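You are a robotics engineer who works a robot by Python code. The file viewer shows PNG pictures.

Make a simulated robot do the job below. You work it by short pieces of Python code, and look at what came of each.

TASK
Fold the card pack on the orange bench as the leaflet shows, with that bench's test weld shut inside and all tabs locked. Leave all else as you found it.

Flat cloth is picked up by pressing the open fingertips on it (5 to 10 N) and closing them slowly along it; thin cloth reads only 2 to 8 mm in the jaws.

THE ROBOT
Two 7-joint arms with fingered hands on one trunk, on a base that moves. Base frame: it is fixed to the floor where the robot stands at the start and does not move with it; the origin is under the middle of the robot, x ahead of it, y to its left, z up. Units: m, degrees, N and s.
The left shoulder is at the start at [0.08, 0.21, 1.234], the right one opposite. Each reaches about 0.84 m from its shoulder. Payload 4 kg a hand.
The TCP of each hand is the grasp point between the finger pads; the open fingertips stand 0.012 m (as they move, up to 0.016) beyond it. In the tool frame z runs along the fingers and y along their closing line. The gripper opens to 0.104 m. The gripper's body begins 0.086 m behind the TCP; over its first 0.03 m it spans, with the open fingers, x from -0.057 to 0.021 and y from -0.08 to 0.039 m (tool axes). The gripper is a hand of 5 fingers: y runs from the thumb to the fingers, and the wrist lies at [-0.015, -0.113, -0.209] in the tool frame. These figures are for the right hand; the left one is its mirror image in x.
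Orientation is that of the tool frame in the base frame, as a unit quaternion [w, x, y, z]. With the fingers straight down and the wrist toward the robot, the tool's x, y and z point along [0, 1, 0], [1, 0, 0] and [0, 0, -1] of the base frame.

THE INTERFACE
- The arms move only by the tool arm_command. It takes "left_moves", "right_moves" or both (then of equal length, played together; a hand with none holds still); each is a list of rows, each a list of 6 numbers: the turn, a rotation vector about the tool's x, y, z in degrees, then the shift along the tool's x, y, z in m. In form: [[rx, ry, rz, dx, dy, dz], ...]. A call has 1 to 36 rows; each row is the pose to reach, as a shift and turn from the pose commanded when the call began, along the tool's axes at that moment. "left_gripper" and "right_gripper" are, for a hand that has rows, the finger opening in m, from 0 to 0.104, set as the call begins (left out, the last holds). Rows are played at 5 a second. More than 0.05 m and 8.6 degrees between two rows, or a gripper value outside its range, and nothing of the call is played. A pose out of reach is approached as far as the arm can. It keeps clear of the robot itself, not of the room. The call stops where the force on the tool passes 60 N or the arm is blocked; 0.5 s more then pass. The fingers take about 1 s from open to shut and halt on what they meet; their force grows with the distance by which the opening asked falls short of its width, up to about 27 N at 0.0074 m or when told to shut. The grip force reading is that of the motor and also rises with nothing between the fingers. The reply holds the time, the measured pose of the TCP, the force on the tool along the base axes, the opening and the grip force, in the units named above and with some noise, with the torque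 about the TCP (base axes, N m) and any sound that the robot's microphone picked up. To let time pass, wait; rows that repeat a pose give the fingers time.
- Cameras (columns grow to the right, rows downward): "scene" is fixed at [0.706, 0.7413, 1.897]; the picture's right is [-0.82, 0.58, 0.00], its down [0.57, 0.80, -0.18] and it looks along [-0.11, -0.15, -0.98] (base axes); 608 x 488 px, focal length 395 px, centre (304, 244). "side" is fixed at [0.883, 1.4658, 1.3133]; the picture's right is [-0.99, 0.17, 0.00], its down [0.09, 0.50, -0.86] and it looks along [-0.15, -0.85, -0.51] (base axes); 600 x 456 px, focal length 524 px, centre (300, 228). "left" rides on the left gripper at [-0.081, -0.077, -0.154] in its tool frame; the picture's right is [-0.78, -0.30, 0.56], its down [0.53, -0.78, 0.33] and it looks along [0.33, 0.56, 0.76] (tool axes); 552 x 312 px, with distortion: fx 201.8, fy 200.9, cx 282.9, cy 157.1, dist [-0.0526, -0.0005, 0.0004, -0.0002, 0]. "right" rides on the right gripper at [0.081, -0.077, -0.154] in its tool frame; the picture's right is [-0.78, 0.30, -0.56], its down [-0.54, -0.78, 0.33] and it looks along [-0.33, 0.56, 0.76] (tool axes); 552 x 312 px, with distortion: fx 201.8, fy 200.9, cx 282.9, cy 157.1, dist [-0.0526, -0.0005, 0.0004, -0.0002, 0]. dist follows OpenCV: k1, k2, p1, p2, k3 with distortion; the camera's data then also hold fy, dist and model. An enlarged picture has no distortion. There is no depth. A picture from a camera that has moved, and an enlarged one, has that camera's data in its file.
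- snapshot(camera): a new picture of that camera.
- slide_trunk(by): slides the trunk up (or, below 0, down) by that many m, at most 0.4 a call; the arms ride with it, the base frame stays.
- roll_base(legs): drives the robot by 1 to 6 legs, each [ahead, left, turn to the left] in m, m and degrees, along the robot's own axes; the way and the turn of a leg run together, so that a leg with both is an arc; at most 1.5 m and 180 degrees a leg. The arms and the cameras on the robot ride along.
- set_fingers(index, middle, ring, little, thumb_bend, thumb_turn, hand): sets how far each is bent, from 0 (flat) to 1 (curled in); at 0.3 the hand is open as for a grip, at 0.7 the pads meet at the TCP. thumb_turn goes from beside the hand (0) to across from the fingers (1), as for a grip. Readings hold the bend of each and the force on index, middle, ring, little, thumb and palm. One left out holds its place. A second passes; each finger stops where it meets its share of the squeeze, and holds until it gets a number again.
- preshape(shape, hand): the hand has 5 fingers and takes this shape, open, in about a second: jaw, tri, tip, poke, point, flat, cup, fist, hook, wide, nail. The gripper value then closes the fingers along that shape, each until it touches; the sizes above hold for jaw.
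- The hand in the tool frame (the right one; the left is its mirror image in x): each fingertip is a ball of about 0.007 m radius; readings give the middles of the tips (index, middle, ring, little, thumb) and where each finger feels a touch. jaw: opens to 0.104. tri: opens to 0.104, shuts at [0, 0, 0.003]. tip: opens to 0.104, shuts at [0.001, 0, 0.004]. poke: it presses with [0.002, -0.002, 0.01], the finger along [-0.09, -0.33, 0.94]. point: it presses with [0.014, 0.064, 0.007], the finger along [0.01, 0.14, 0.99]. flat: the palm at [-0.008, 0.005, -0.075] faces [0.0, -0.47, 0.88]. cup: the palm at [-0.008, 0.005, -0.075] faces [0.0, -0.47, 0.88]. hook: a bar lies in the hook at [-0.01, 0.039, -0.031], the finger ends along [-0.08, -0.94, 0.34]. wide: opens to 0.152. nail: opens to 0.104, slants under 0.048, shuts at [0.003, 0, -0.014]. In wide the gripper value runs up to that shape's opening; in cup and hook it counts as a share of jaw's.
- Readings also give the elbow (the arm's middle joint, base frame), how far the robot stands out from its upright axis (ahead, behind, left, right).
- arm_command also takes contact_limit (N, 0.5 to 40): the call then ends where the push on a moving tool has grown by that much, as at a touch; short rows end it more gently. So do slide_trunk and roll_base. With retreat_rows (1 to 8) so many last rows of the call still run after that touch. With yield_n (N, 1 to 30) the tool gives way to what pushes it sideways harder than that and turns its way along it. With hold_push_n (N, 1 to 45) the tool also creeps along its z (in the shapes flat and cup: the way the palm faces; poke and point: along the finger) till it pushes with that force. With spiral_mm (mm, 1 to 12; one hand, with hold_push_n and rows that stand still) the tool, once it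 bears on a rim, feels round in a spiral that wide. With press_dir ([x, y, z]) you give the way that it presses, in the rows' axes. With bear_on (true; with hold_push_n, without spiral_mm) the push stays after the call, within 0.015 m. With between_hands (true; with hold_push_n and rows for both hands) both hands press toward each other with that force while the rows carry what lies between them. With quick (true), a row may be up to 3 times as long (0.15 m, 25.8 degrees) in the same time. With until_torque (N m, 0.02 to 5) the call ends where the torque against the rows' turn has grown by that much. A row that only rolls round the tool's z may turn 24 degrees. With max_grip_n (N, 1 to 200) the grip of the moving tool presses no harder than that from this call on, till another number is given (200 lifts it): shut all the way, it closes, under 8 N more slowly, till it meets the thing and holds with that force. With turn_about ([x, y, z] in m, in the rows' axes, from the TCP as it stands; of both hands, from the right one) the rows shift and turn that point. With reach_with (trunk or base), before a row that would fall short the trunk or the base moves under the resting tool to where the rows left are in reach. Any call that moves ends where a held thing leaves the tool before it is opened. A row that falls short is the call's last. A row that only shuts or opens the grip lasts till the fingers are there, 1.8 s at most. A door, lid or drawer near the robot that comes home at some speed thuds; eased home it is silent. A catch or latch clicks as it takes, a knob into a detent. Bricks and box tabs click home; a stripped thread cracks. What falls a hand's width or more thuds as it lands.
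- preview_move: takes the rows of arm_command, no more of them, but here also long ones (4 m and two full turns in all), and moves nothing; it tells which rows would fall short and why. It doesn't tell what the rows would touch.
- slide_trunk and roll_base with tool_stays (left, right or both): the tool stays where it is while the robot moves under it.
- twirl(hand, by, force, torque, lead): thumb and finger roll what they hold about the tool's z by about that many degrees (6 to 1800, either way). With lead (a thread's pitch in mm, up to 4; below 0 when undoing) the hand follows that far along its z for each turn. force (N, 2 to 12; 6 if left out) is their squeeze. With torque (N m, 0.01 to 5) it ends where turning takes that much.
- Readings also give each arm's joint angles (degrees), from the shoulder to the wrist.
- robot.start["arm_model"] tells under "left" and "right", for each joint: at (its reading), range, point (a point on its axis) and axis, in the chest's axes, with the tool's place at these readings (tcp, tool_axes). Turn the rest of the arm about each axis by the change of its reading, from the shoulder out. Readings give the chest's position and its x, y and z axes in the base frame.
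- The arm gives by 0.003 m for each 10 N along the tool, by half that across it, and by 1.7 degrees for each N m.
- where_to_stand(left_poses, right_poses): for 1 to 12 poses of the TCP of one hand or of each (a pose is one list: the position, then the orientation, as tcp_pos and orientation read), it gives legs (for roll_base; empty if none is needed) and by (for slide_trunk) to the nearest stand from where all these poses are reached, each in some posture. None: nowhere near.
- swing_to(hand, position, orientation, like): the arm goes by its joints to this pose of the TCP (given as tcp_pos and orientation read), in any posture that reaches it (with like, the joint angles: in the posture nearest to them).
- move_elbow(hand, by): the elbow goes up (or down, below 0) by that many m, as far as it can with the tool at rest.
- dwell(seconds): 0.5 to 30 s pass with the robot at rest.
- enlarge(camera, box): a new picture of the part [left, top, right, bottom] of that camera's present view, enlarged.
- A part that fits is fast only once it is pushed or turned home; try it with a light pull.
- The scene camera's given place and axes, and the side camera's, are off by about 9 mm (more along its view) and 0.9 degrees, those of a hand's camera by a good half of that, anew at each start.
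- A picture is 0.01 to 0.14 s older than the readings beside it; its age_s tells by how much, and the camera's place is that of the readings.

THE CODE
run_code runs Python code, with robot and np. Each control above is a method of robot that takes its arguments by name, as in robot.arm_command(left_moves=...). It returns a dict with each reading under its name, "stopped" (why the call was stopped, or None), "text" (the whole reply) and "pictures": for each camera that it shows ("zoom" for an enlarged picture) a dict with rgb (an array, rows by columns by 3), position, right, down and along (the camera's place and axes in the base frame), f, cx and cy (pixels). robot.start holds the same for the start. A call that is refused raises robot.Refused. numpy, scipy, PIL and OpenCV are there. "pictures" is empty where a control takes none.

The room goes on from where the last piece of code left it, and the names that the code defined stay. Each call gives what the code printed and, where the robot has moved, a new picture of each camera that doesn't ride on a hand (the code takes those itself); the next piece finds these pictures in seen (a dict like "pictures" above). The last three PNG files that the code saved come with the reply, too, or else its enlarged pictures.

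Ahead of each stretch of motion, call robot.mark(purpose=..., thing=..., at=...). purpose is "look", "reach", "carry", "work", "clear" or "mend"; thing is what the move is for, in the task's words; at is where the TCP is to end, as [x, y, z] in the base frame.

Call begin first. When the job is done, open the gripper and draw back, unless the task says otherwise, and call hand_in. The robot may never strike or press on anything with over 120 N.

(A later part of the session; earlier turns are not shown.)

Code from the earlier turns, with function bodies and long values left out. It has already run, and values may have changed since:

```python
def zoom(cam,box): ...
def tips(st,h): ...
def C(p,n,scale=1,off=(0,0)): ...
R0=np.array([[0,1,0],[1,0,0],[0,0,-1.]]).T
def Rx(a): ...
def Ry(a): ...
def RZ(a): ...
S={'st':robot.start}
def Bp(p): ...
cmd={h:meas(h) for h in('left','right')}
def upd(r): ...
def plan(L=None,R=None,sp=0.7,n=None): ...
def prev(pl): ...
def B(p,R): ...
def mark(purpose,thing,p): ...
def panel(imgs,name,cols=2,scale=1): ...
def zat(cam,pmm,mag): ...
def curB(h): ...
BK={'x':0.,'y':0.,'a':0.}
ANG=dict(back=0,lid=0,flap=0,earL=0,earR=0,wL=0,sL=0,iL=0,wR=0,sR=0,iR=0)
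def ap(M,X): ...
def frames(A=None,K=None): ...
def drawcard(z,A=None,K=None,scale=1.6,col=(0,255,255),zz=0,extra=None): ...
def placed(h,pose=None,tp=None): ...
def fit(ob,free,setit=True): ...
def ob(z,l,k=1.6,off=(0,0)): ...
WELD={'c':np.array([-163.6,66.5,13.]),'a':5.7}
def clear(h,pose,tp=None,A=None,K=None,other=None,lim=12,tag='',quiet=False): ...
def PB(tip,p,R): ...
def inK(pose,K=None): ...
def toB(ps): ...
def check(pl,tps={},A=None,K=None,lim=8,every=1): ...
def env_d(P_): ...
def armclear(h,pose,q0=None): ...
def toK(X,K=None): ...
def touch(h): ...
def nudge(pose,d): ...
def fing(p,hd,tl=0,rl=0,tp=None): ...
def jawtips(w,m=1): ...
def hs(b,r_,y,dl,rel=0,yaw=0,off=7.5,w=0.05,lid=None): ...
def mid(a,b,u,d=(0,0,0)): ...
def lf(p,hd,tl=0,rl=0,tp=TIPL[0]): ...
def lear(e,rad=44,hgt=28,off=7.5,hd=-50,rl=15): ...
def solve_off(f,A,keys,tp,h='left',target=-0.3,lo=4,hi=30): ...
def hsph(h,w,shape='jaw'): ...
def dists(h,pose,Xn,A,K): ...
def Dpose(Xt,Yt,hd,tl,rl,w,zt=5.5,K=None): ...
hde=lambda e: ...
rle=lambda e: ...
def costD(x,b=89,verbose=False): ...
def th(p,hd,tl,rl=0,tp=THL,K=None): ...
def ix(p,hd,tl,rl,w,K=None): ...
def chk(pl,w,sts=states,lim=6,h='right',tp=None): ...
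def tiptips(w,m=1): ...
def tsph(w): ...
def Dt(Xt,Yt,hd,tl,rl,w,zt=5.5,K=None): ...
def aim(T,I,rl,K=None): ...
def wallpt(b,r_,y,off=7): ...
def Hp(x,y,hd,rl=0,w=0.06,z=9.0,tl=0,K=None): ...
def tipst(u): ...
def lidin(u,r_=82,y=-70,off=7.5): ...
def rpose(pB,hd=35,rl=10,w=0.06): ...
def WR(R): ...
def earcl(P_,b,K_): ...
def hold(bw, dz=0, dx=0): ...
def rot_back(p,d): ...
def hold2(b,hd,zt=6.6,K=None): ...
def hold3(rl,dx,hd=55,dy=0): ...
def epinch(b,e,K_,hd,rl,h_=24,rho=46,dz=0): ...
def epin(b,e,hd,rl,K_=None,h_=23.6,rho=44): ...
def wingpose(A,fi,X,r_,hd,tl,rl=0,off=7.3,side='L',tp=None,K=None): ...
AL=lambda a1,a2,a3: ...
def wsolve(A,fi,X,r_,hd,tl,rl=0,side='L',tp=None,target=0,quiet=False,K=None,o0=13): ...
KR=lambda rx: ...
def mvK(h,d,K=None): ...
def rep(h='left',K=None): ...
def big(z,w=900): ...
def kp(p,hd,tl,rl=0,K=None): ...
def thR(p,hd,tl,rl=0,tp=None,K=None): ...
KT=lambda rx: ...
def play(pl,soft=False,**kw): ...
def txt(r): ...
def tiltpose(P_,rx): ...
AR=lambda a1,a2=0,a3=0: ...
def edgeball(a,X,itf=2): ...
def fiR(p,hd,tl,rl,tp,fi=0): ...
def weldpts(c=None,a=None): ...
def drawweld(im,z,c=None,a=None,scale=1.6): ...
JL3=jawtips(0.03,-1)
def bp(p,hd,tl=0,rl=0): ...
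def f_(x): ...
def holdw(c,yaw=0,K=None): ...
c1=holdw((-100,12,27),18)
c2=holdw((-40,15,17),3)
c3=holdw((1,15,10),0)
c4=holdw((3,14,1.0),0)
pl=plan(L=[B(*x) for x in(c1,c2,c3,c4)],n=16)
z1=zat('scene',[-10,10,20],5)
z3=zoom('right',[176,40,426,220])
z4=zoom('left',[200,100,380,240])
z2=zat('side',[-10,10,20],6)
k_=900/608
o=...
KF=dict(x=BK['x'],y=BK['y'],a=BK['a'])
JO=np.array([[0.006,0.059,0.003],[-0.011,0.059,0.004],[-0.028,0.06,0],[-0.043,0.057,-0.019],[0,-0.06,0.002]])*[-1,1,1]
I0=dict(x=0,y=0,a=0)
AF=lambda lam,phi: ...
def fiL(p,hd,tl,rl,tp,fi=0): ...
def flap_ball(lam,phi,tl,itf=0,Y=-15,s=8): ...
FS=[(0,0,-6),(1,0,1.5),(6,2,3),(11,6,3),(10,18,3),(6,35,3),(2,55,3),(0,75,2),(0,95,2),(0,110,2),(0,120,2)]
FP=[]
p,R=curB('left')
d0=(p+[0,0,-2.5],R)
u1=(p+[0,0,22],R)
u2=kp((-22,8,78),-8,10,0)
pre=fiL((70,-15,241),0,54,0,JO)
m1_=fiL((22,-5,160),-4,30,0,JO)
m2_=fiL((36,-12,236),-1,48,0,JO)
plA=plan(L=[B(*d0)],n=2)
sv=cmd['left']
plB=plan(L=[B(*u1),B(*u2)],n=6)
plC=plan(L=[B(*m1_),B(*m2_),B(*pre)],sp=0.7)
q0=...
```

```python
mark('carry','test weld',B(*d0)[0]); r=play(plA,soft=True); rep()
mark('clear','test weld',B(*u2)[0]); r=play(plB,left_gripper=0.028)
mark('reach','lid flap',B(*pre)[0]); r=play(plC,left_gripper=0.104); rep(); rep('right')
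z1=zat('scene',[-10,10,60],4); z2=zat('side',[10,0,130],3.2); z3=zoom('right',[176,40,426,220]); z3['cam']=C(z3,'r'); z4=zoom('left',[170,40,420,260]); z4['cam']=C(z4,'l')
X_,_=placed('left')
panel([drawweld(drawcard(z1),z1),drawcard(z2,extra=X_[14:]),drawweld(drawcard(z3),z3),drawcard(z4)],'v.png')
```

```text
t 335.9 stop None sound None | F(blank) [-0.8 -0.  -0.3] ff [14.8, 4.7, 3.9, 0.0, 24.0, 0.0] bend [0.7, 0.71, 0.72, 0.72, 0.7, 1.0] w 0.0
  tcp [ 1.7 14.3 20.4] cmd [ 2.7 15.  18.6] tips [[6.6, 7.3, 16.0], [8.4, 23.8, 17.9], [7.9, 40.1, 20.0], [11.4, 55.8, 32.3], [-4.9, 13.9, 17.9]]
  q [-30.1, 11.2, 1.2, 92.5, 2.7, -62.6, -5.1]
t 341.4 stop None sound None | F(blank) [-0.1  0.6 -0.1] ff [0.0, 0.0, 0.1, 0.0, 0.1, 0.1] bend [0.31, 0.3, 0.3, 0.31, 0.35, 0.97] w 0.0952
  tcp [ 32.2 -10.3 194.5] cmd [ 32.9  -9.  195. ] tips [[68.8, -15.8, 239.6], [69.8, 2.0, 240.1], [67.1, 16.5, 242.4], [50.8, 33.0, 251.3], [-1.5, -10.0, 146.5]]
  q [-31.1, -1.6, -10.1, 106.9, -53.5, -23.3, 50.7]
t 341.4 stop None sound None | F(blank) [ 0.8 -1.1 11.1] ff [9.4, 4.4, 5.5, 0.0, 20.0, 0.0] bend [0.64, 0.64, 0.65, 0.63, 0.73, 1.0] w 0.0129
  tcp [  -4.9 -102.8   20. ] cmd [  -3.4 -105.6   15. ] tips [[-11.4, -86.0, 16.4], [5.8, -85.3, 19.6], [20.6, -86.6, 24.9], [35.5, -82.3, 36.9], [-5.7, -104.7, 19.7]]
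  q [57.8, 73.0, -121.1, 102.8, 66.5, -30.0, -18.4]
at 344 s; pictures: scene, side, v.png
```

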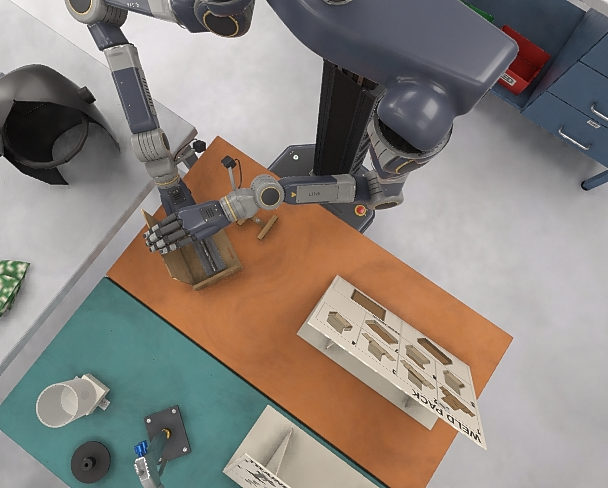

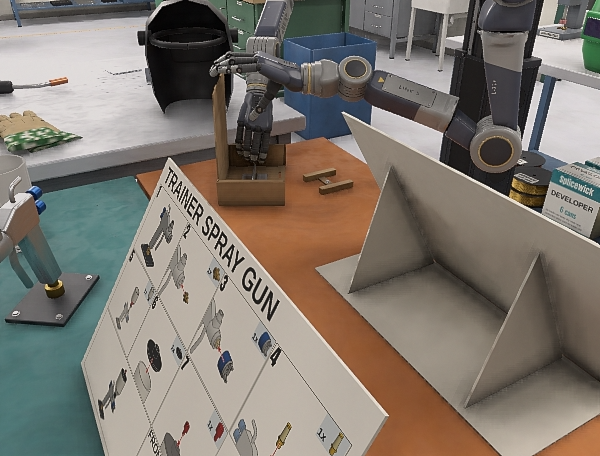

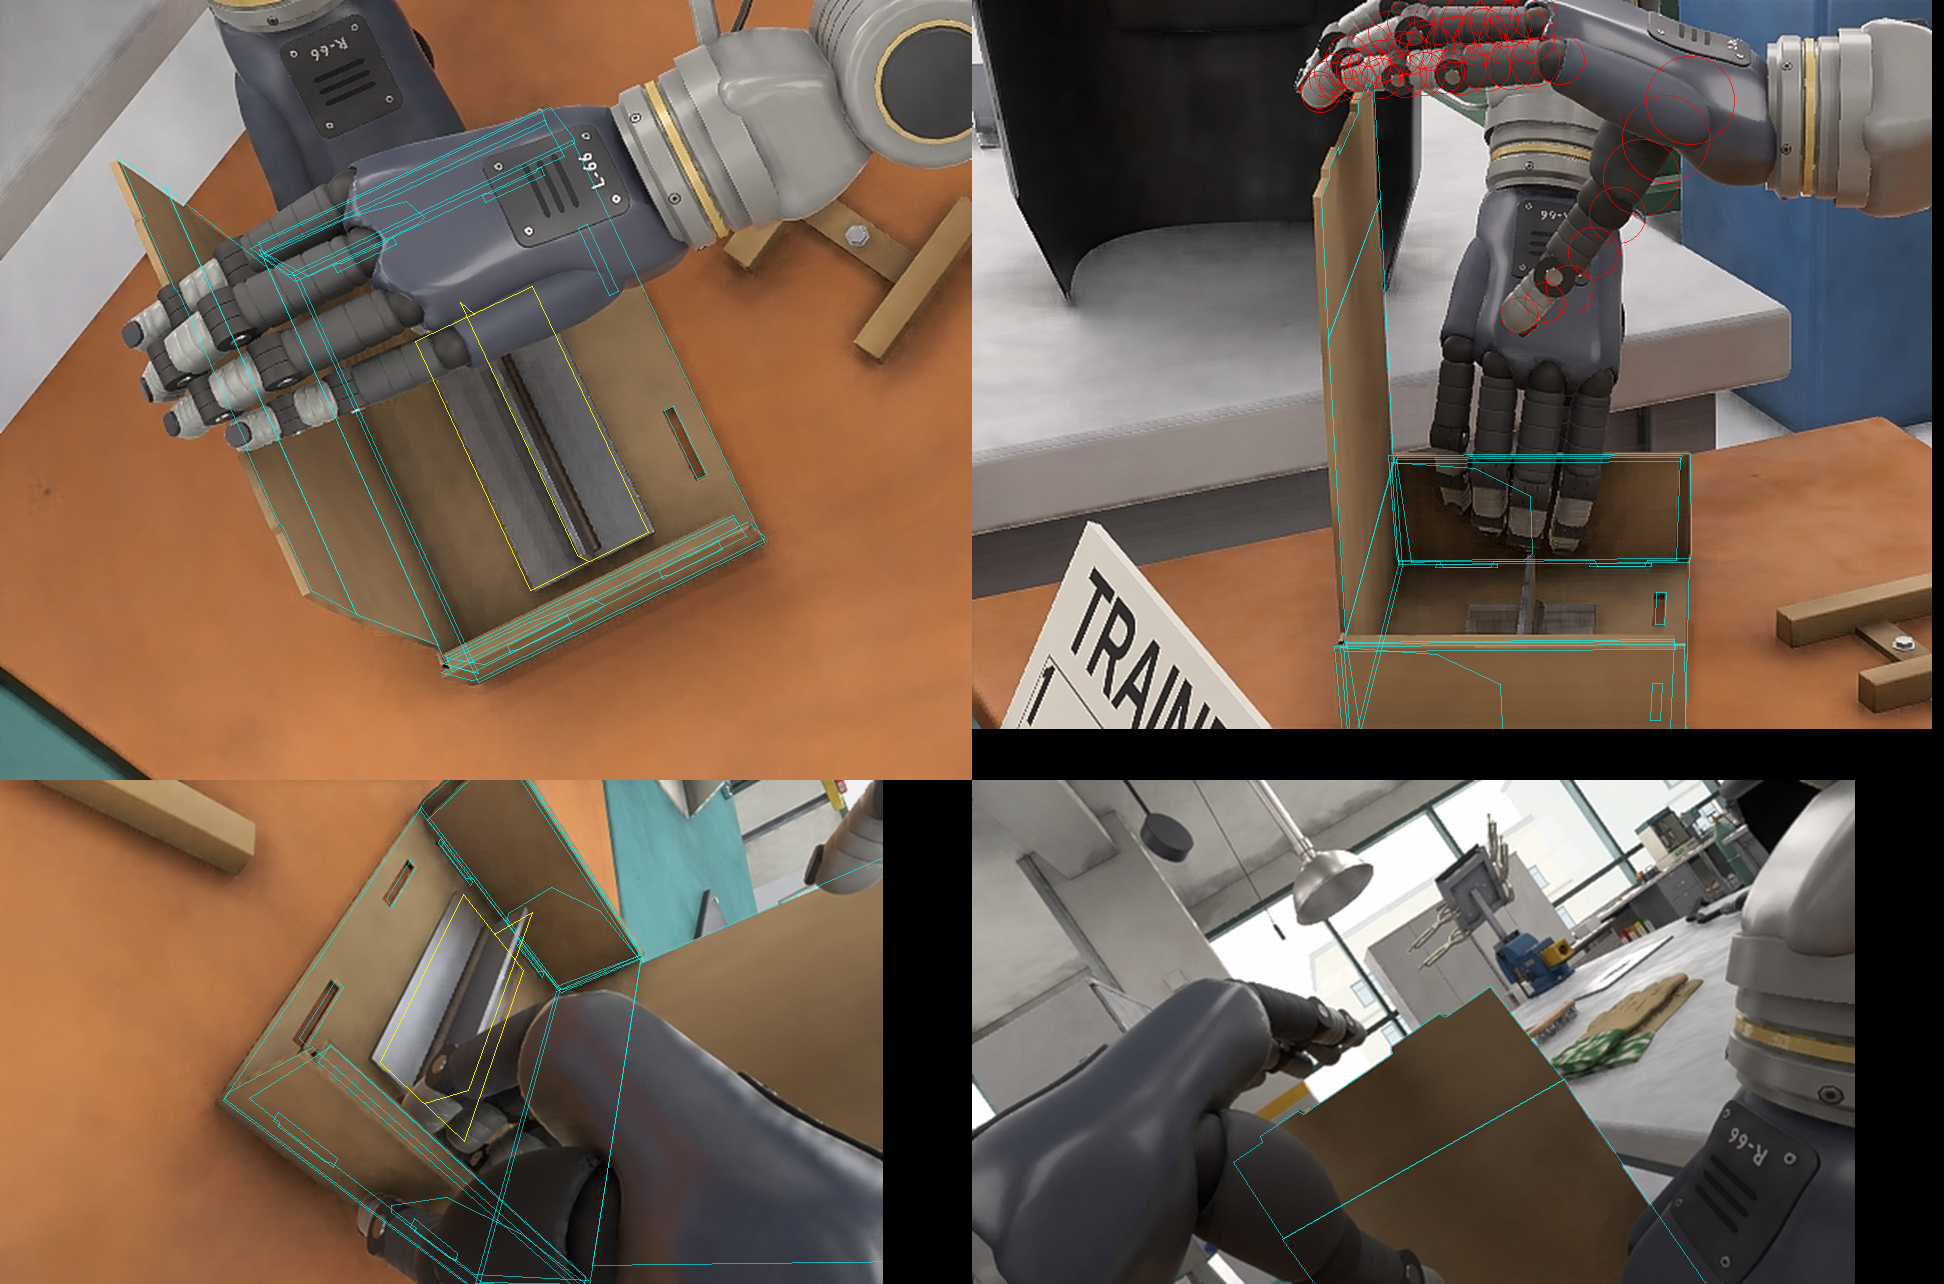

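```python
r=upd(robot.snapshot(camera='side')) if False else None
z2=zat('side',[35,-15,232],10); z5=zat('side',[10,0,190],5)
st=S['st']; print(st['left_fingertips'])
panel([drawcard(z2,extra=np.c_[Bp(tips(st,'left'))*1000,np.full(5,7)]),big(z5,960)],'v.png')
```

```text
[[-0.0055, 0.058, 0.0029], [0.0123, 0.0591, 0.0034], [0.0268, 0.0593, -0.0002], [0.0433, 0.0569, -0.0187], [0.0004, -0.0586, 0.0012]]
at 347 s; pictures: v.png
```

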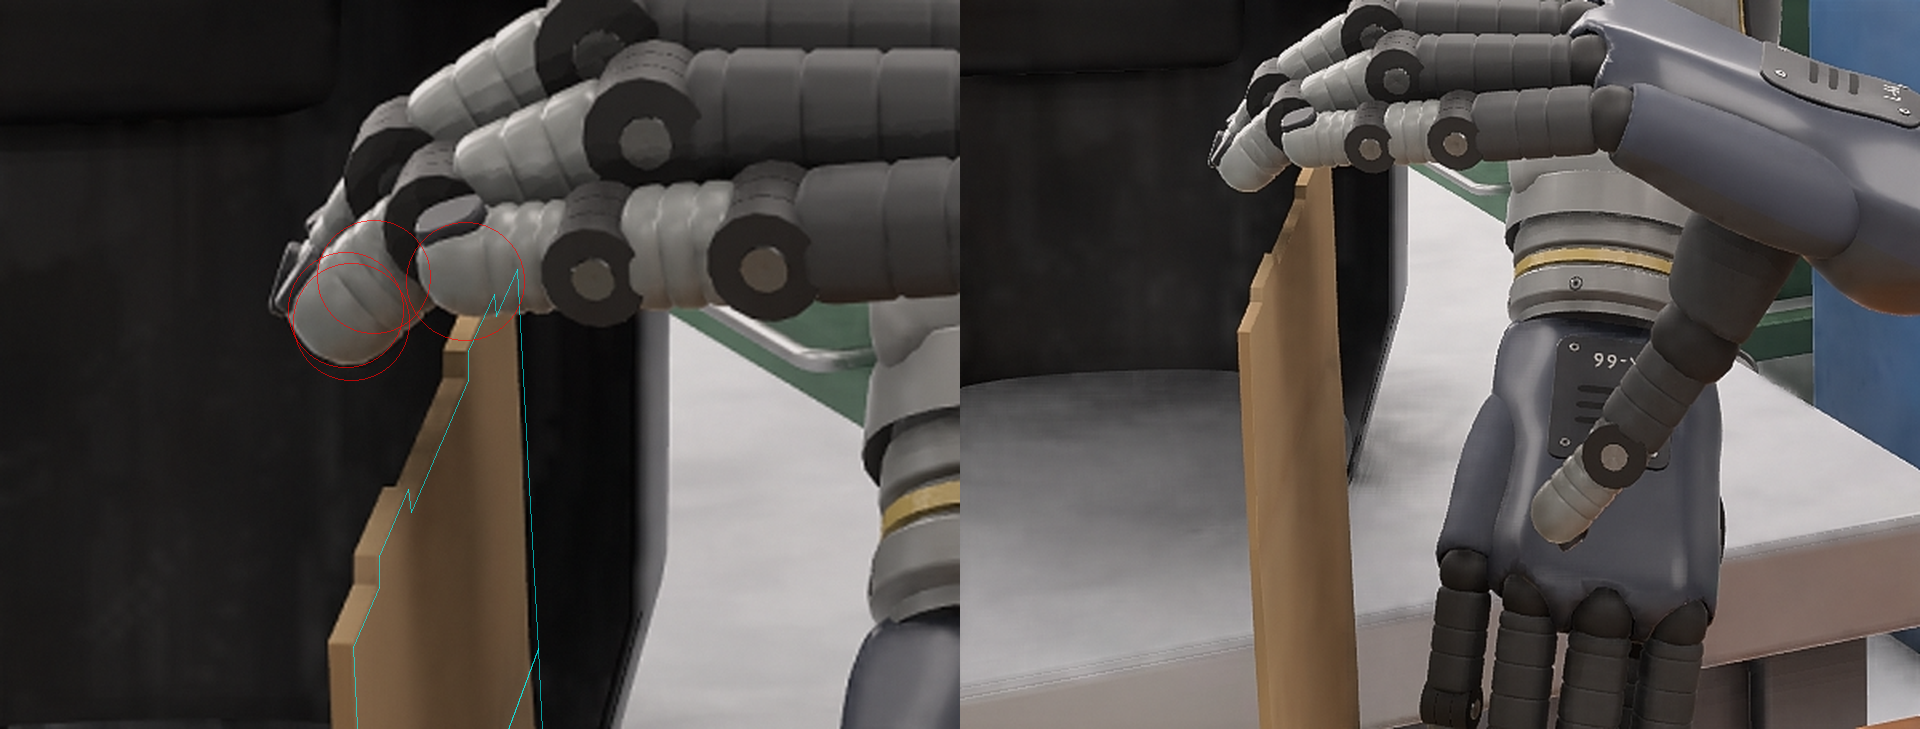

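```python
JO=np.array(S['st']['left_fingertips'])
FS=[(0,0,-3),(1,0,1.5),(6,2,3),(11,6,3),(9,18,3),(4,35,3),(0,55,3),(-1,75,2),(-1,95,2),(-1,108,2),(-1,118,2)]
FP=[fiL(flap_ball(lam,phi,56,itf),0,56,0,JO) for lam,phi,itf in FS]
mark('work','lid flap',B(*FP[5])[0])
r=play(plan(L=[B(*x) for x in FP[:6]],n=14)); rep(); touch('left')
z5=zat('side',[10,0,160],4); z4=zoom('left',[170,40,420,260]); z4['cam']=C(z4,'l')
panel([drawcard(z5,A=AF(4,35)),drawcard(z4,A=AF(4,35))],'v.png')
```

```text
t 350.3 stop None sound None | F(blank) [-0.9  0.3  4.5] ff [3.9, 0.1, 0.5, 0.0, 0.0, 0.0] bend [0.3, 0.3, 0.29, 0.31, 0.35, 0.97] w 0.094
  tcp [ -1.2  -8.7 170.2] cmd [  1.1  -9.5 168.3] tips [[34.3, -13.7, 219.5], [35.0, 2.6, 217.4], [33.1, 18.9, 220.7], [15.0, 34.9, 227.6], [-33.0, -8.7, 119.9]]
  q [-35.4, -10.0, -7.5, 106.9, -81.9, -20.3, 79.1]
   left_torque: [-0.04, -0.14, -0.02]
   left_fingertips: [[-0.0052, 0.0607, 0.0021], [0.0111, 0.0594, 0.0038], [0.0273, 0.0611, 0.0003], [0.0433, 0.0569, -0.0187], [0.0002, -0.0595, 0.0014]]
   left_touch: [[-0.007, 0.0542, -0.0018], -, [0.0272, 0.0537, -0.0023], -, -]
at 352 s; pictures: scene, side, v.png
```

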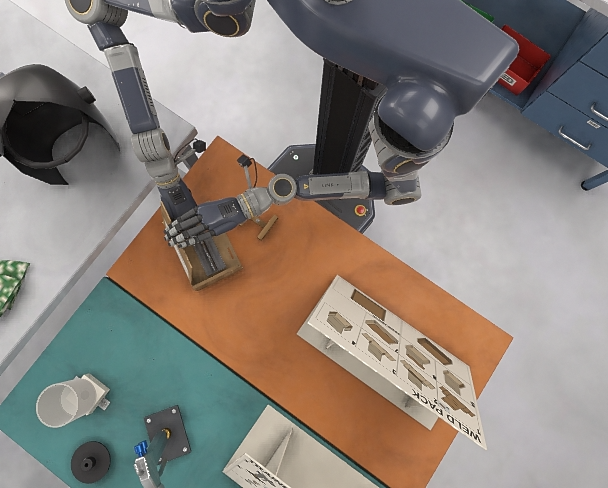

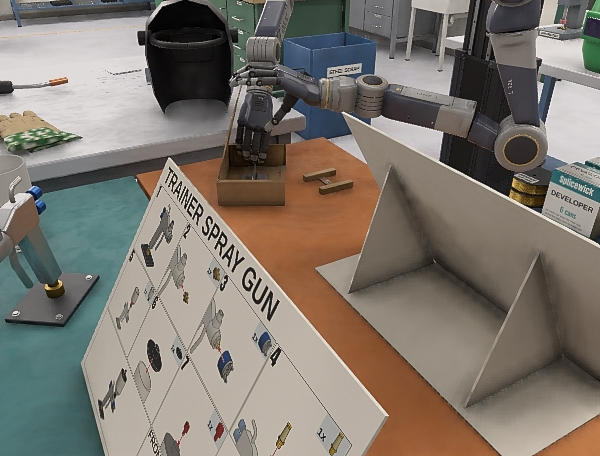

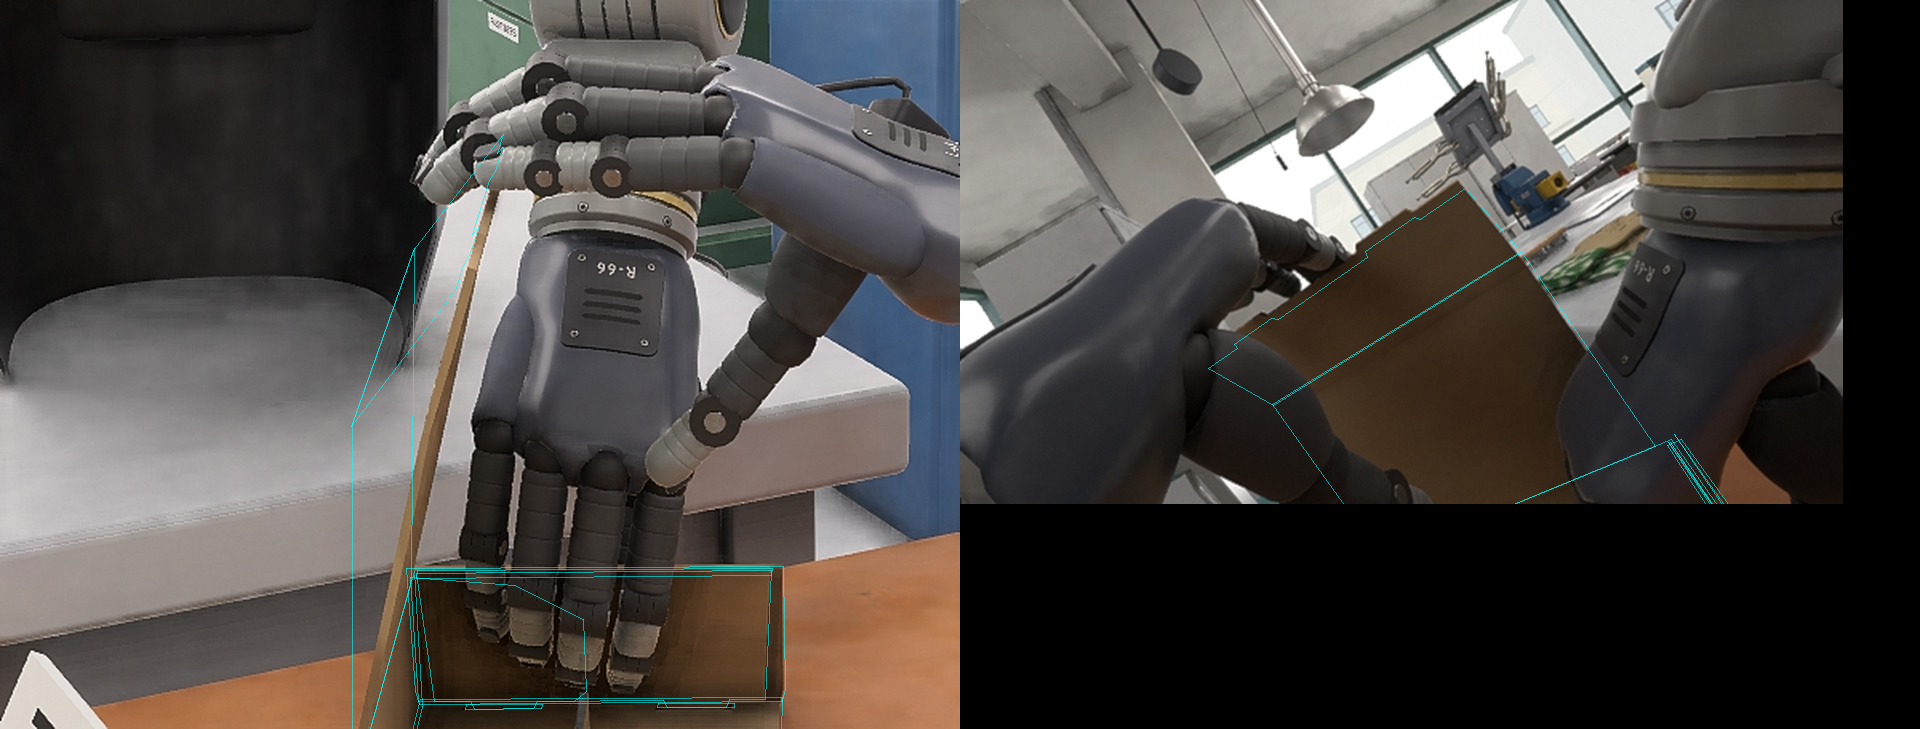

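```python
z6=zat('side',[35,60,170],7)
o=ob(z5,[((467,268),'flap',(291,84.2,-2.7))])+ob(z4,[((1456,183),'flap',(291,-84.2,0))],off=(960,0))
ANG['lid']=11
for phi in (0,4,8,12):
    ANG['flap']=phi; fit(o,['lid'])
ANG['flap']=4; fit(o,['lid'])
panel([drawcard(z6),big(z6,960)],'v.png')
```

```text
{'lid': np.float64(15.9)} res [ 0.4  0.4  0.4 -4.1]
{'lid': np.float64(14.7)} res [ 0.4  0.4  0.5 -3.9]
{'lid': np.float64(13.5)} res [ 0.2  0.8  0.8 -3.5]
{'lid': np.float64(12.3)} res [-0.1  1.5  1.2 -2.9]
{'lid': np.float64(14.7)} res [ 0.4  0.4  0.5 -3.9]
at 354 s; pictures: v.png
```

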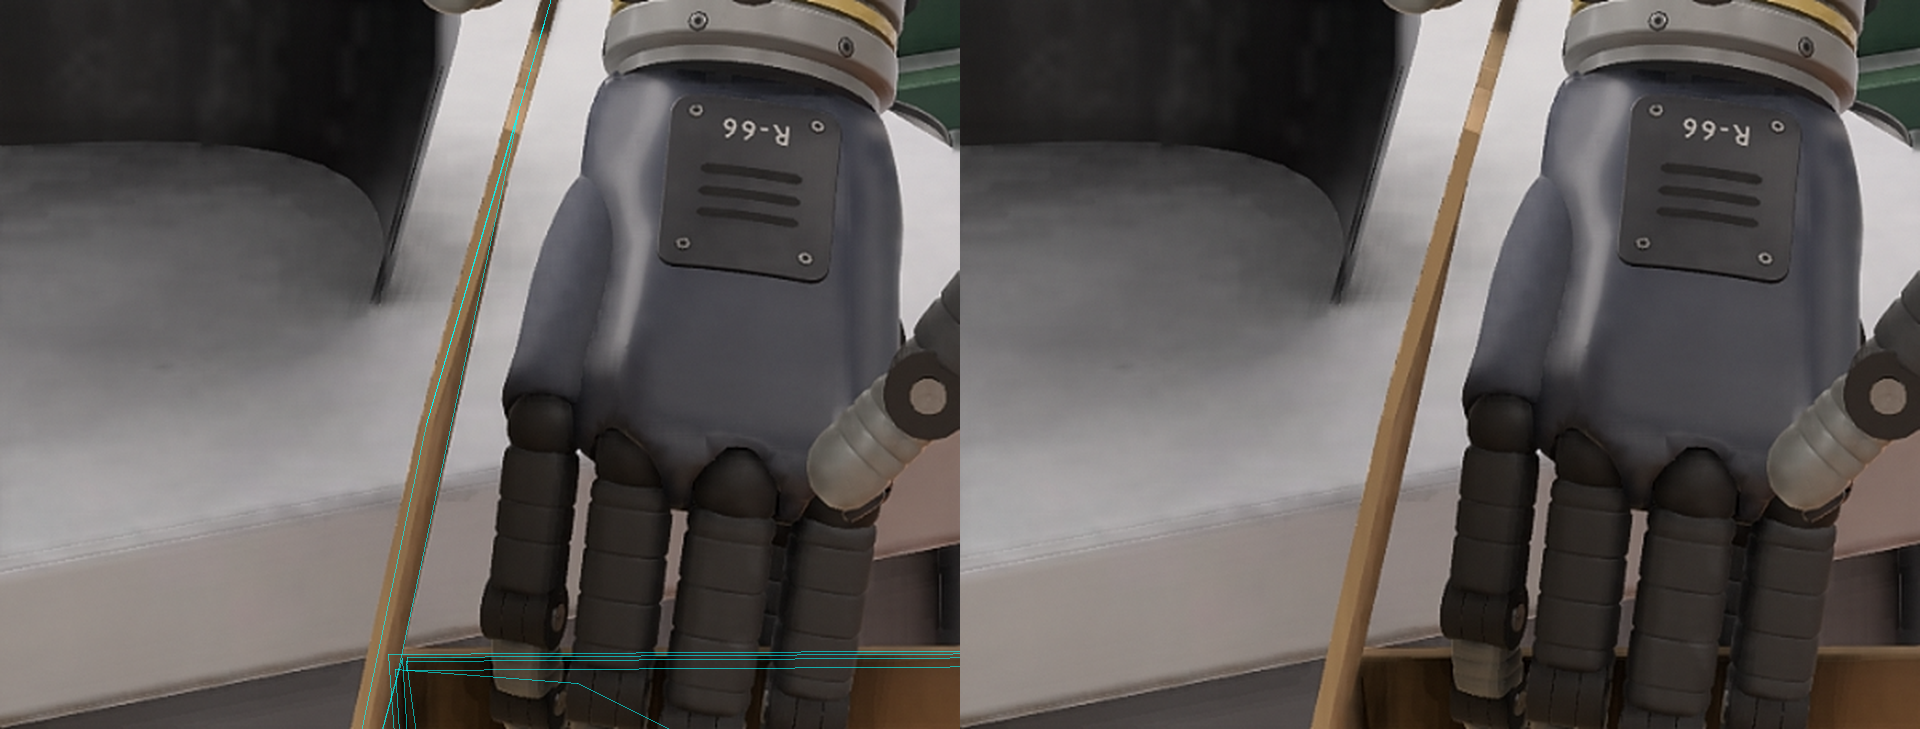

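```python
ANG.update(lid=0,flap=0)
P1=fiL((35,-15,205),0,56,0,JO); P2=fiL((34,-15,196),0,56,0,JO)
mark('work','lid flap',B(*P2)[0])
r=play(plan(L=[B(*P1),B(*P2)],n=6),soft=True); rep(); touch('left')
z5=zat('side',[10,0,160],4); z4=zoom('left',[170,40,420,260]); z4['cam']=C(z4,'l')
panel([drawcard(z5,A=AF(0,60)),drawcard(z4,A=AF(0,60))],'v.png')
```

```text
t 355.9 stop None sound None | F(blank) [-2.6  0.  10.7] ff [9.7, 0.0, 0.1, 0.1, 0.0, 0.0] bend [0.35, 0.3, 0.3, 0.31, 0.35, 0.97] w 0.0954
  tcp [ -4.6  -8.9 155.9] cmd [ -0.8  -9.5 149.5] tips [[27.1, -14.5, 194.3], [31.3, 2.5, 203.3], [29.3, 18.7, 206.5], [10.1, 33.7, 211.8], [-35.8, -9.3, 106.2]]
  q [-35.8, -11.1, -7.2, 104.6, -92.0, -20.1, 89.8]
   left_torque: [-0.07, -0.06, -0.02]
   left_fingertips: [[-0.0059, 0.0495, 0.0053], [0.0111, 0.0594, 0.0038], [0.0273, 0.0611, 0.0003], [0.0423, 0.055, -0.0187], [-0.0001, -0.0586, 0.0013]]
   left_touch: [[-0.0081, 0.0366, -0.0312], -, -, -, -]
at 357 s; pictures: scene, side, v.png
```

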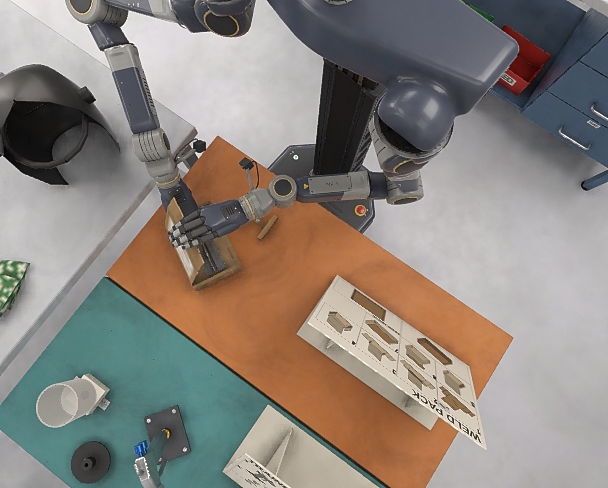

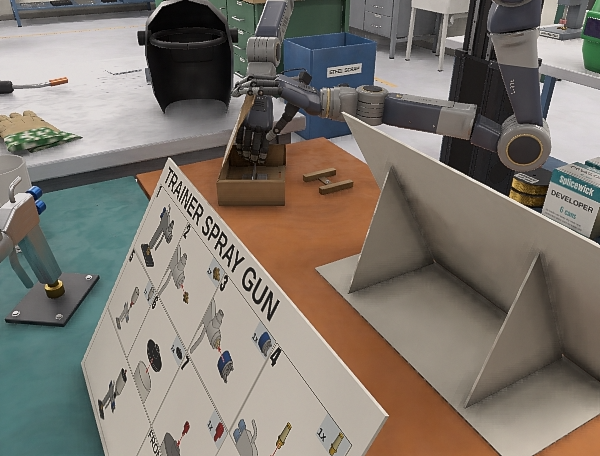

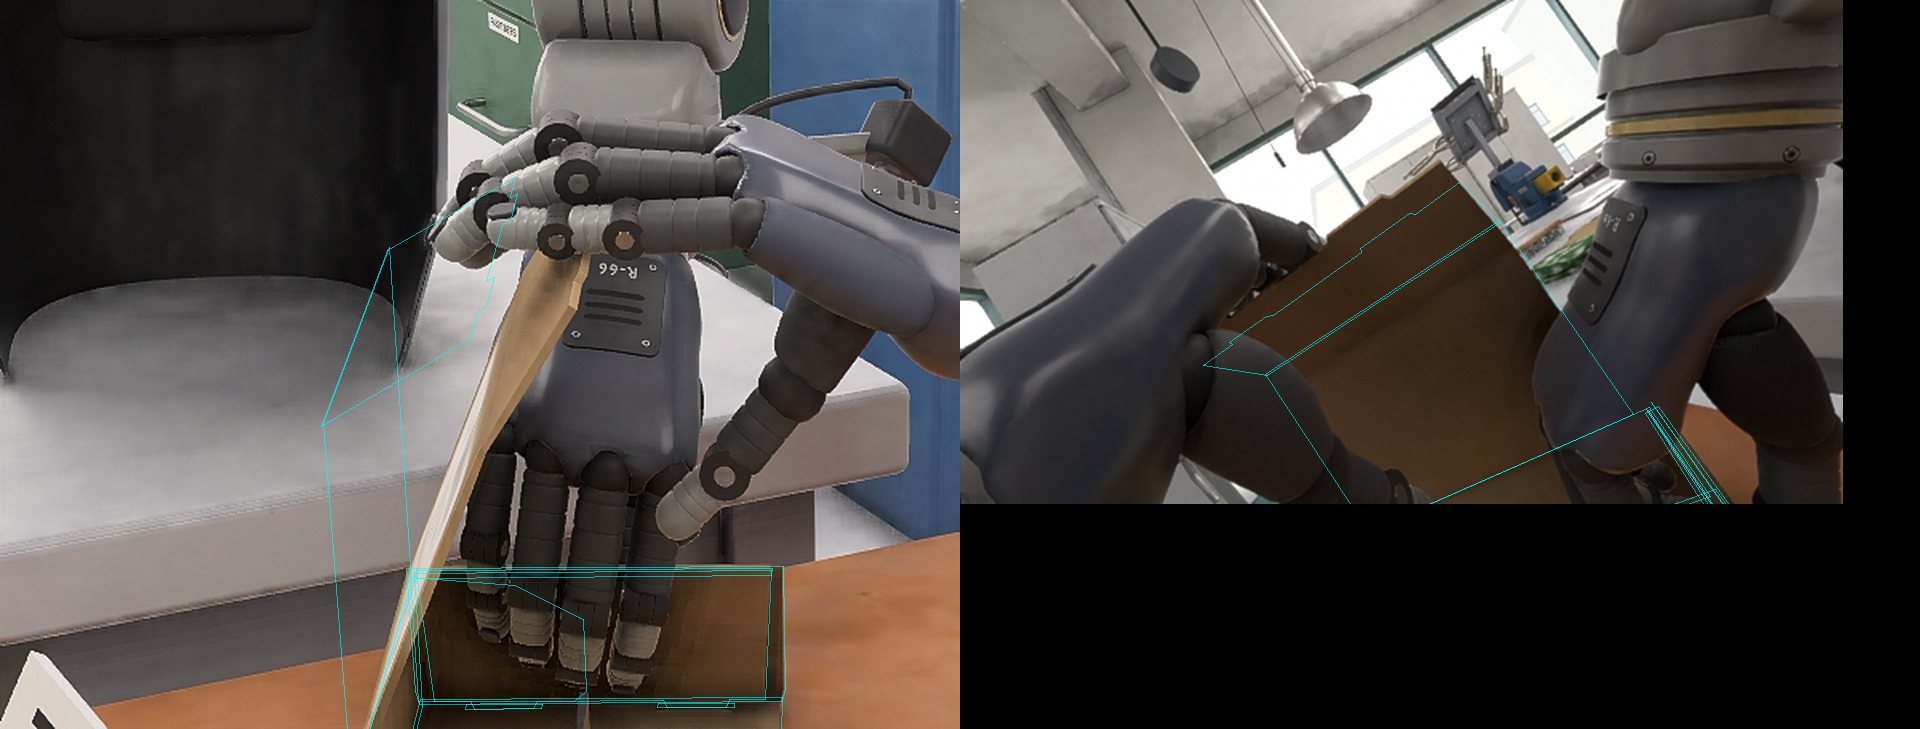

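```python
rep('right'); touch('right')
o=ob(z5,[((565,317),'flap',(291,84.2,-2.7))])+ob(z4,[((1441,163),'flap',(291,-84.2,0))],off=(960,0))
ANG.update(lid=22,flap=12); fit(o,['lid','flap'])
print(clear('right',None,lim=15,quiet=True))
p,R=curB('left'); ct=np.array([-8.1,36.6,-31.2]); cB=p+R@ct; print(toK(cB,KF), ap(frames(None,I0)['flap'],(291,-15,-2.7)))
for tl,dx,dz in ((66,4,-2),(75,10,-6)):
    P_=inK(PB(ct,toK(cB,KF)+[dx,0,dz],Ry(-tl)@R0),KF); print(armclear('left',P_),clear('left',P_,other=placed('right')[0],lim=20,quiet=True))
z6=zat('side',[15,30,150],6)
panel([drawcard(z6),drawcard(z4)],'v.png')
```

```text
t 355.9 stop None sound None | F(blank) [1.9 0.2 8.2] ff [10.1, 4.7, 5.3, 0.0, 19.7, 2.5] bend [0.64, 0.64, 0.65, 0.63, 0.73, 1.0] w 0.0128
  tcp [  -5.2 -101.8   18.5] cmd [  -3.4 -105.6   15. ] tips [[-11.8, -85.1, 14.9], [5.4, -84.3, 18.2], [20.8, -84.7, 23.9], [35.1, -81.3, 35.5], [-5.5, -104.2, 17.7]]
  q [57.7, 72.9, -121.2, 102.6, 66.3, -30.0, -18.4]
   right_torque: [0.01, -0.05, 0.17]
   right_fingertips: [[0.0064, 0.0171, 0.0019], [-0.0111, 0.0172, 0.0012], [-0.0271, 0.0162, -0.0021], [-0.0431, 0.0186, -0.0115], [0.0004, -0.0023, 0.0008]]
   right_touch: [[0.0049, 0.0123, 0.0028], [-0.0117, 0.0121, 0.0025], [-0.0279, 0.0112, -0.0021], -, [0.0002, 0.0023, 0.0013]]
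{'lid': np.float64(19.3), 'flap': np.float64(22.9)} res [ 0.3 -2.3  1.   2.5]
{'bench:thtip': 13.9, 'bench:f1tip': 14.7, 'bench:f0tip': 11.4, 'weld:f1': 13.3, 'base:thtip': 11.2, 'base:f1tip': 11.2, 'base:f0tip': 7.9, 'lid:palm': 3.5, 'lid:f3': 8.6, 'earR:thtip': 5.3, 'earR:f3tip': 5.8, 'earR:f2': 14.9, 'earR:f1tip': 2.8, 'earR:f0tip': 11.9, 'earR:f3': 10.8, 'earR:f2tip': 2.5, 'wR:thtip': -3.5, 'wR:f3tip': 9.3, 'wR:thumb': 7.4, 'wR:f1tip': 6.3, 'wR:f0tip': 5.6, 'wR:f3': 14.0, 'wR:f2tip': 6.0, 'sR:f3tip': 8.3, 'sR:thumb': 10.8, 'sR:f3': 8.6, 'iR:thtip': 3.3, 'iR:f3tip': 2.5, 'iR:thumb': 14.2, 'iR:f2': 11.6, 'iR:f1': 12.8, 'iR:f1tip': -0.5, 'iR:f0tip': -1.2, 'iR:f3': 7.2, 'iR:f2tip': -0.8, 'iR:f0': 9.4}
[ -6.2369 -17.6    197.3271] [ -8.9035 -15.     203.1854]
(array([ -47.,   -9.,    3.,   94., -130.,  -27.,  129.]), np.float64(0.0), array([-439.,  307.,  135.]), array([-221.,  101.,  131.]), {}) {'flap:f3tip': 7.4, 'flap:f2': -2.2, 'flap:f1': 4.2, 'flap:f0tip': 14.0, 'flap:f3': -6.7, 'flap:f0': -6.6}
(array([ -44.,   -5.,    2.,   83., -150.,  -38.,  149.]), np.float64(0.0), array([-427.,  291.,  131.]), array([-203.,   93.,   92.]), {}) {'flap:f3tip': 8.7, 'flap:f2': -6.7, 'flap:f1': -2.1, 'flap:f0tip': 18.8, 'flap:f3': -7.0, 'flap:f0': -6.7}
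at 359 s; pictures: v.png
```

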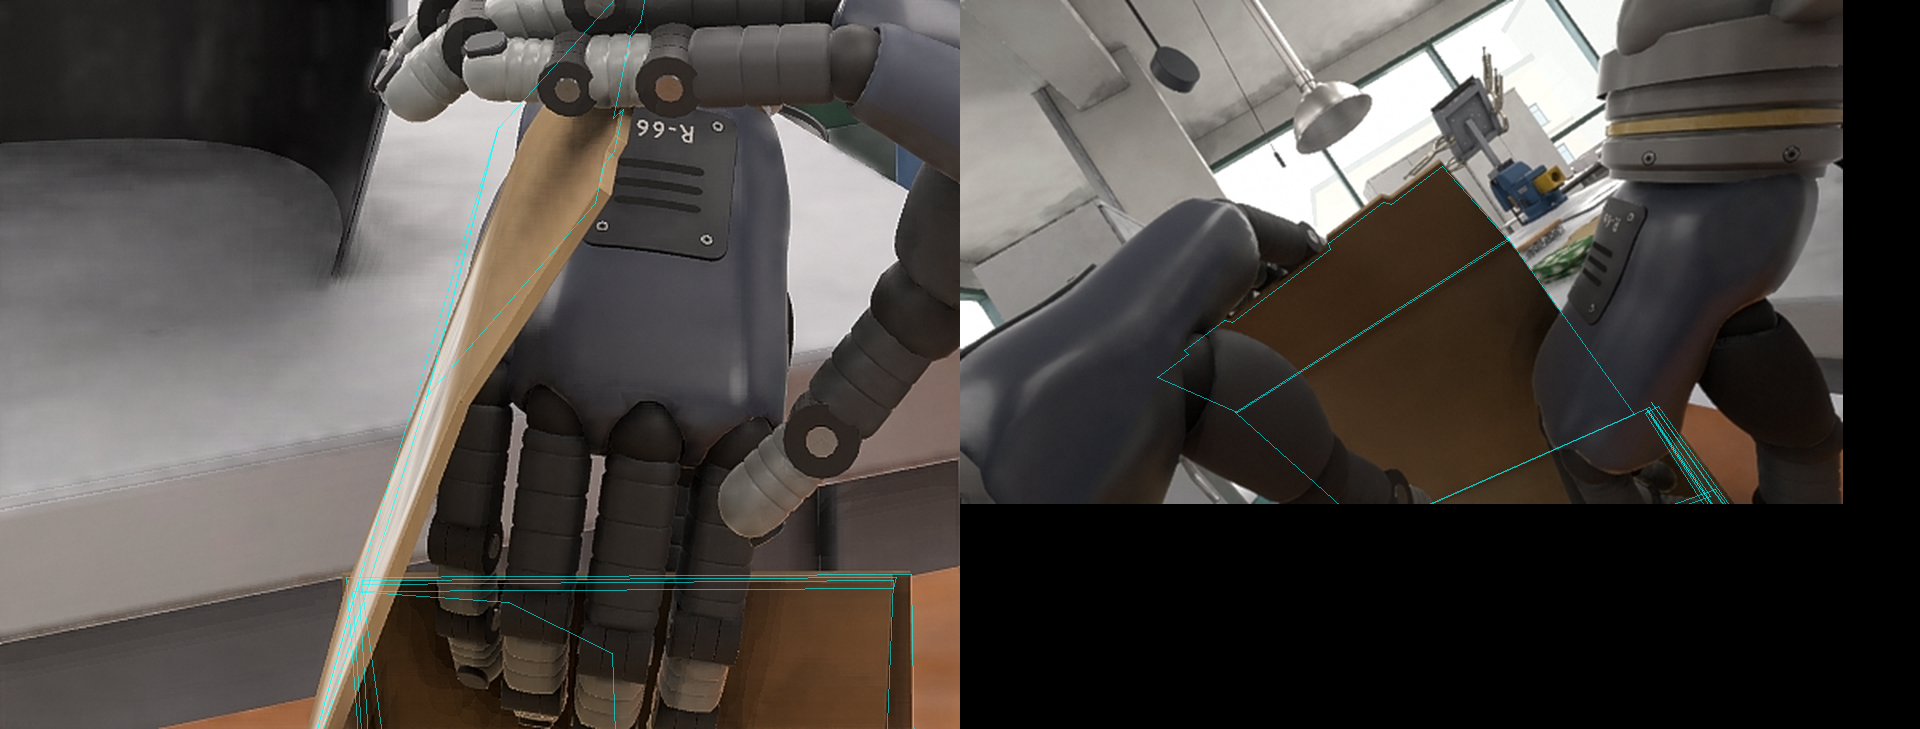

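```python
ANG.update(lid=0,flap=0)
def faceball(lam,phi,r_,Y=-15): return ap(frames(AF(lam,phi),I0)['flap'],(239.5+r_,Y,-2.7-7.0))
FS=[(21,55,41),(20,70,41),(15,85,40),(10,100,38),(6,112,37),(5,120,36)]
FP=[fiL((12,-15,196),0,57,0,JO),fiL((-5,-15,190),0,57,0,JO)]; q0=S['st']['left_joint angles']
for lam,phi,r_ in FS:
    b=faceball(lam,phi,r_); P_=fiL(b,0,57,0,JO); FP.append(P_); q=armclear('left',P_,q0); q0=q[0]
    print((lam,phi),b.round(),q[0],q[2],q[3],q[4],clear('left',P_,JO,A=AF(lam,phi),other=placed('right')[0],lim=12,quiet=True),{k:v for k,v in clear('right',None,A=AF(lam,phi),lim=20,quiet=True).items() if k[:3] in('lid','fla')})
pl=plan(L=[B(*x) for x in FP],n=18); prev(pl)
```

```text
(21, 55) [-16. -15. 181.] [ -44.  -20.   -4.  106. -108.  -26.  107.] [-480.  346.  153.] [-278.  124.  153.] {} {'flap:f3tip': 8.0, 'flap:f2': 7.9, 'flap:f1': 8.4, 'flap:f1tip': 0.9, 'flap:f0tip': -0.4, 'flap:f2tip': 2.3, 'flap:f0': 1.4} {'lid:palm': 1.4, 'lid:f3': 6.6}
(20, 70) [-17. -15. 172.] [ -45.  -20.   -3.  104. -111.  -27.  111.] [-479.  349.  154.] [-279.  125.  144.] {} {'flap:f3tip': 11.7, 'flap:f2': 11.0, 'flap:f1': 11.2, 'flap:f1tip': 0.6, 'flap:f0tip': -0.0, 'flap:f2tip': 2.8, 'flap:f0': 4.5} {'lid:palm': 2.7, 'lid:f3': 7.8}
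(15, 85) [ -7. -15. 168.] [ -45.  -18.   -2.  102. -112.  -27.  111.] [-473.  342.  150.] [-269.  121.  140.] {} {'flap:f1tip': 0.5, 'flap:f0tip': -0.0, 'flap:f2tip': 3.1, 'flap:f0': 6.3} {'lid:palm': 8.8, 'lid:f3': 13.4}
(10, 100) [  5. -15. 164.] [ -45.  -16.   -1.  100. -112.  -26.  112.] [-465.  333.  145.] [-258.  116.  136.] {} {'flap:f1tip': 0.3, 'flap:f0tip': -0.0, 'flap:f2tip': 3.3, 'flap:f0': 8.3} {'lid:palm': 14.6, 'lid:f3': 18.9, 'flap:palm': 19.1}
(6, 112) [ 16. -15. 160.] [ -45.  -14.   -0.   98. -112.  -25.  113.] [-459.  326.  142.] [-248.  112.  132.] {} {'flap:f1tip': 0.1, 'flap:f0tip': -0.0, 'flap:f2tip': 3.3, 'flap:f0': 10.2} {'lid:palm': 19.2, 'flap:palm': 14.6}
(5, 120) [ 20. -15. 157.] [ -46.  -13.    0.   97. -113.  -25.  114.] [-456.  324.  141.] [-244.  110.  129.] {} {'flap:f1tip': -0.1, 'flap:f0tip': -0.0, 'flap:f2tip': 3.4, 'flap:f0': 11.7} {'flap:palm': 9.8}
every row is in reach
left fingertips at the last pose, as now bent (base frame): [[0.824, 0.416, 0.961], [0.828, 0.433, 0.962], [0.828, 0.449, 0.965], [0.813, 0.469, 0.973], [0.76, 0.432, 0.864]]
at 362 s; pictures: scene, side
```

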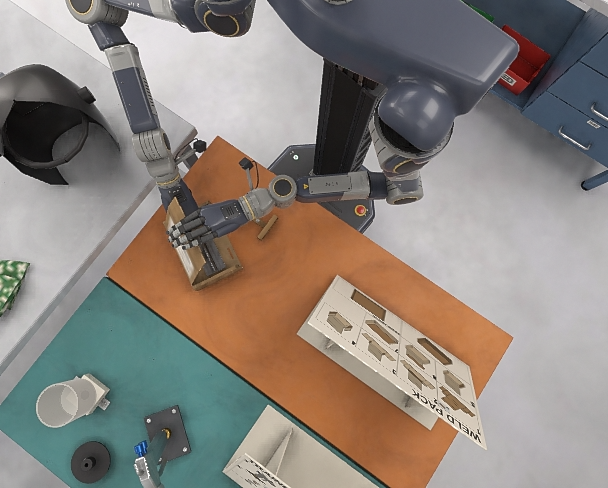

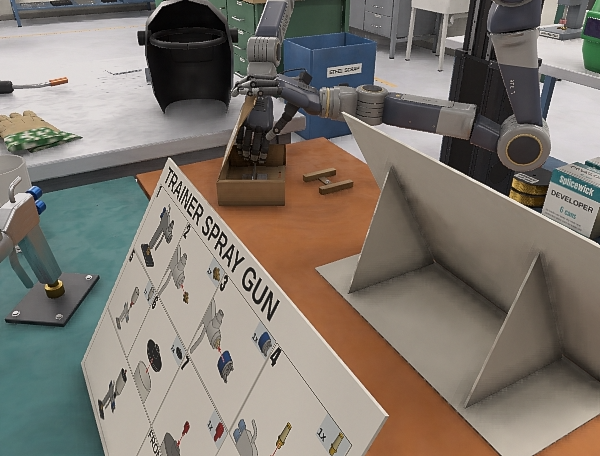

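```python
mark('work','lid flap',B(*FP[3])[0])
r=play(plan(L=[B(*x) for x in FP[:4]],n=11),soft=True); rep(); touch('left'); rep('right')
z5=zat('side',[10,0,140],4); z4=zoom('left',[170,40,420,260]); z4['cam']=C(z4,'l')
panel([drawcard(z5,A=AF(20,70)),drawcard(z4,A=AF(20,70))],'v.png')
```

```text
t 364.8 stop None sound None | F(blank) [ 1.2 -0.2  3.6] ff [3.4, 1.0, 0.0, 0.0, 0.0, 0.1] bend [0.29, 0.3, 0.3, 0.3, 0.35, 0.97] w 0.0973
  tcp [-53.7  -8.5 127.6] cmd [-51.4  -9.5 124.8] tips [[-19.4, -15.0, 177.0], [-17.6, 2.7, 175.6], [-20.2, 18.9, 178.6], [-38.5, 34.3, 185.6], [-85.0, -8.8, 76.6]]
  q [-43.2, -20.8, -4.9, 105.1, -112.2, -27.2, 111.1]
   left_torque: [0.01, -0.06, 0.0]
   left_fingertips: [[-0.0066, 0.0601, 0.002], [0.0111, 0.06, 0.0042], [0.0273, 0.0611, 0.0003], [0.0426, 0.0571, -0.0189], [-0.0002, -0.0598, 0.0013]]
   left_touch: [[-0.0069, 0.0488, -0.007], [0.0113, 0.0543, 0.006], -, -, -]
t 364.8 stop None sound None | F(blank) [-1.  -0.9  8.8] ff [10.7, 4.7, 5.0, 0.0, 20.6, 4.7] bend [0.64, 0.64, 0.65, 0.64, 0.72, 1.0] w 0.0125
  tcp [  -5.3 -101.9   18.4] cmd [  -3.4 -105.6   15. ] tips [[-11.9, -85.1, 14.7], [5.3, -84.3, 18.1], [22.0, -84.8, 24.4], [34.0, -82.8, 35.8], [-5.0, -104.4, 17.0]]
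  q [57.9, 72.8, -121.2, 102.9, 65.3, -30.2, -17.8]
at 366 s; pictures: scene, side, v.png
```

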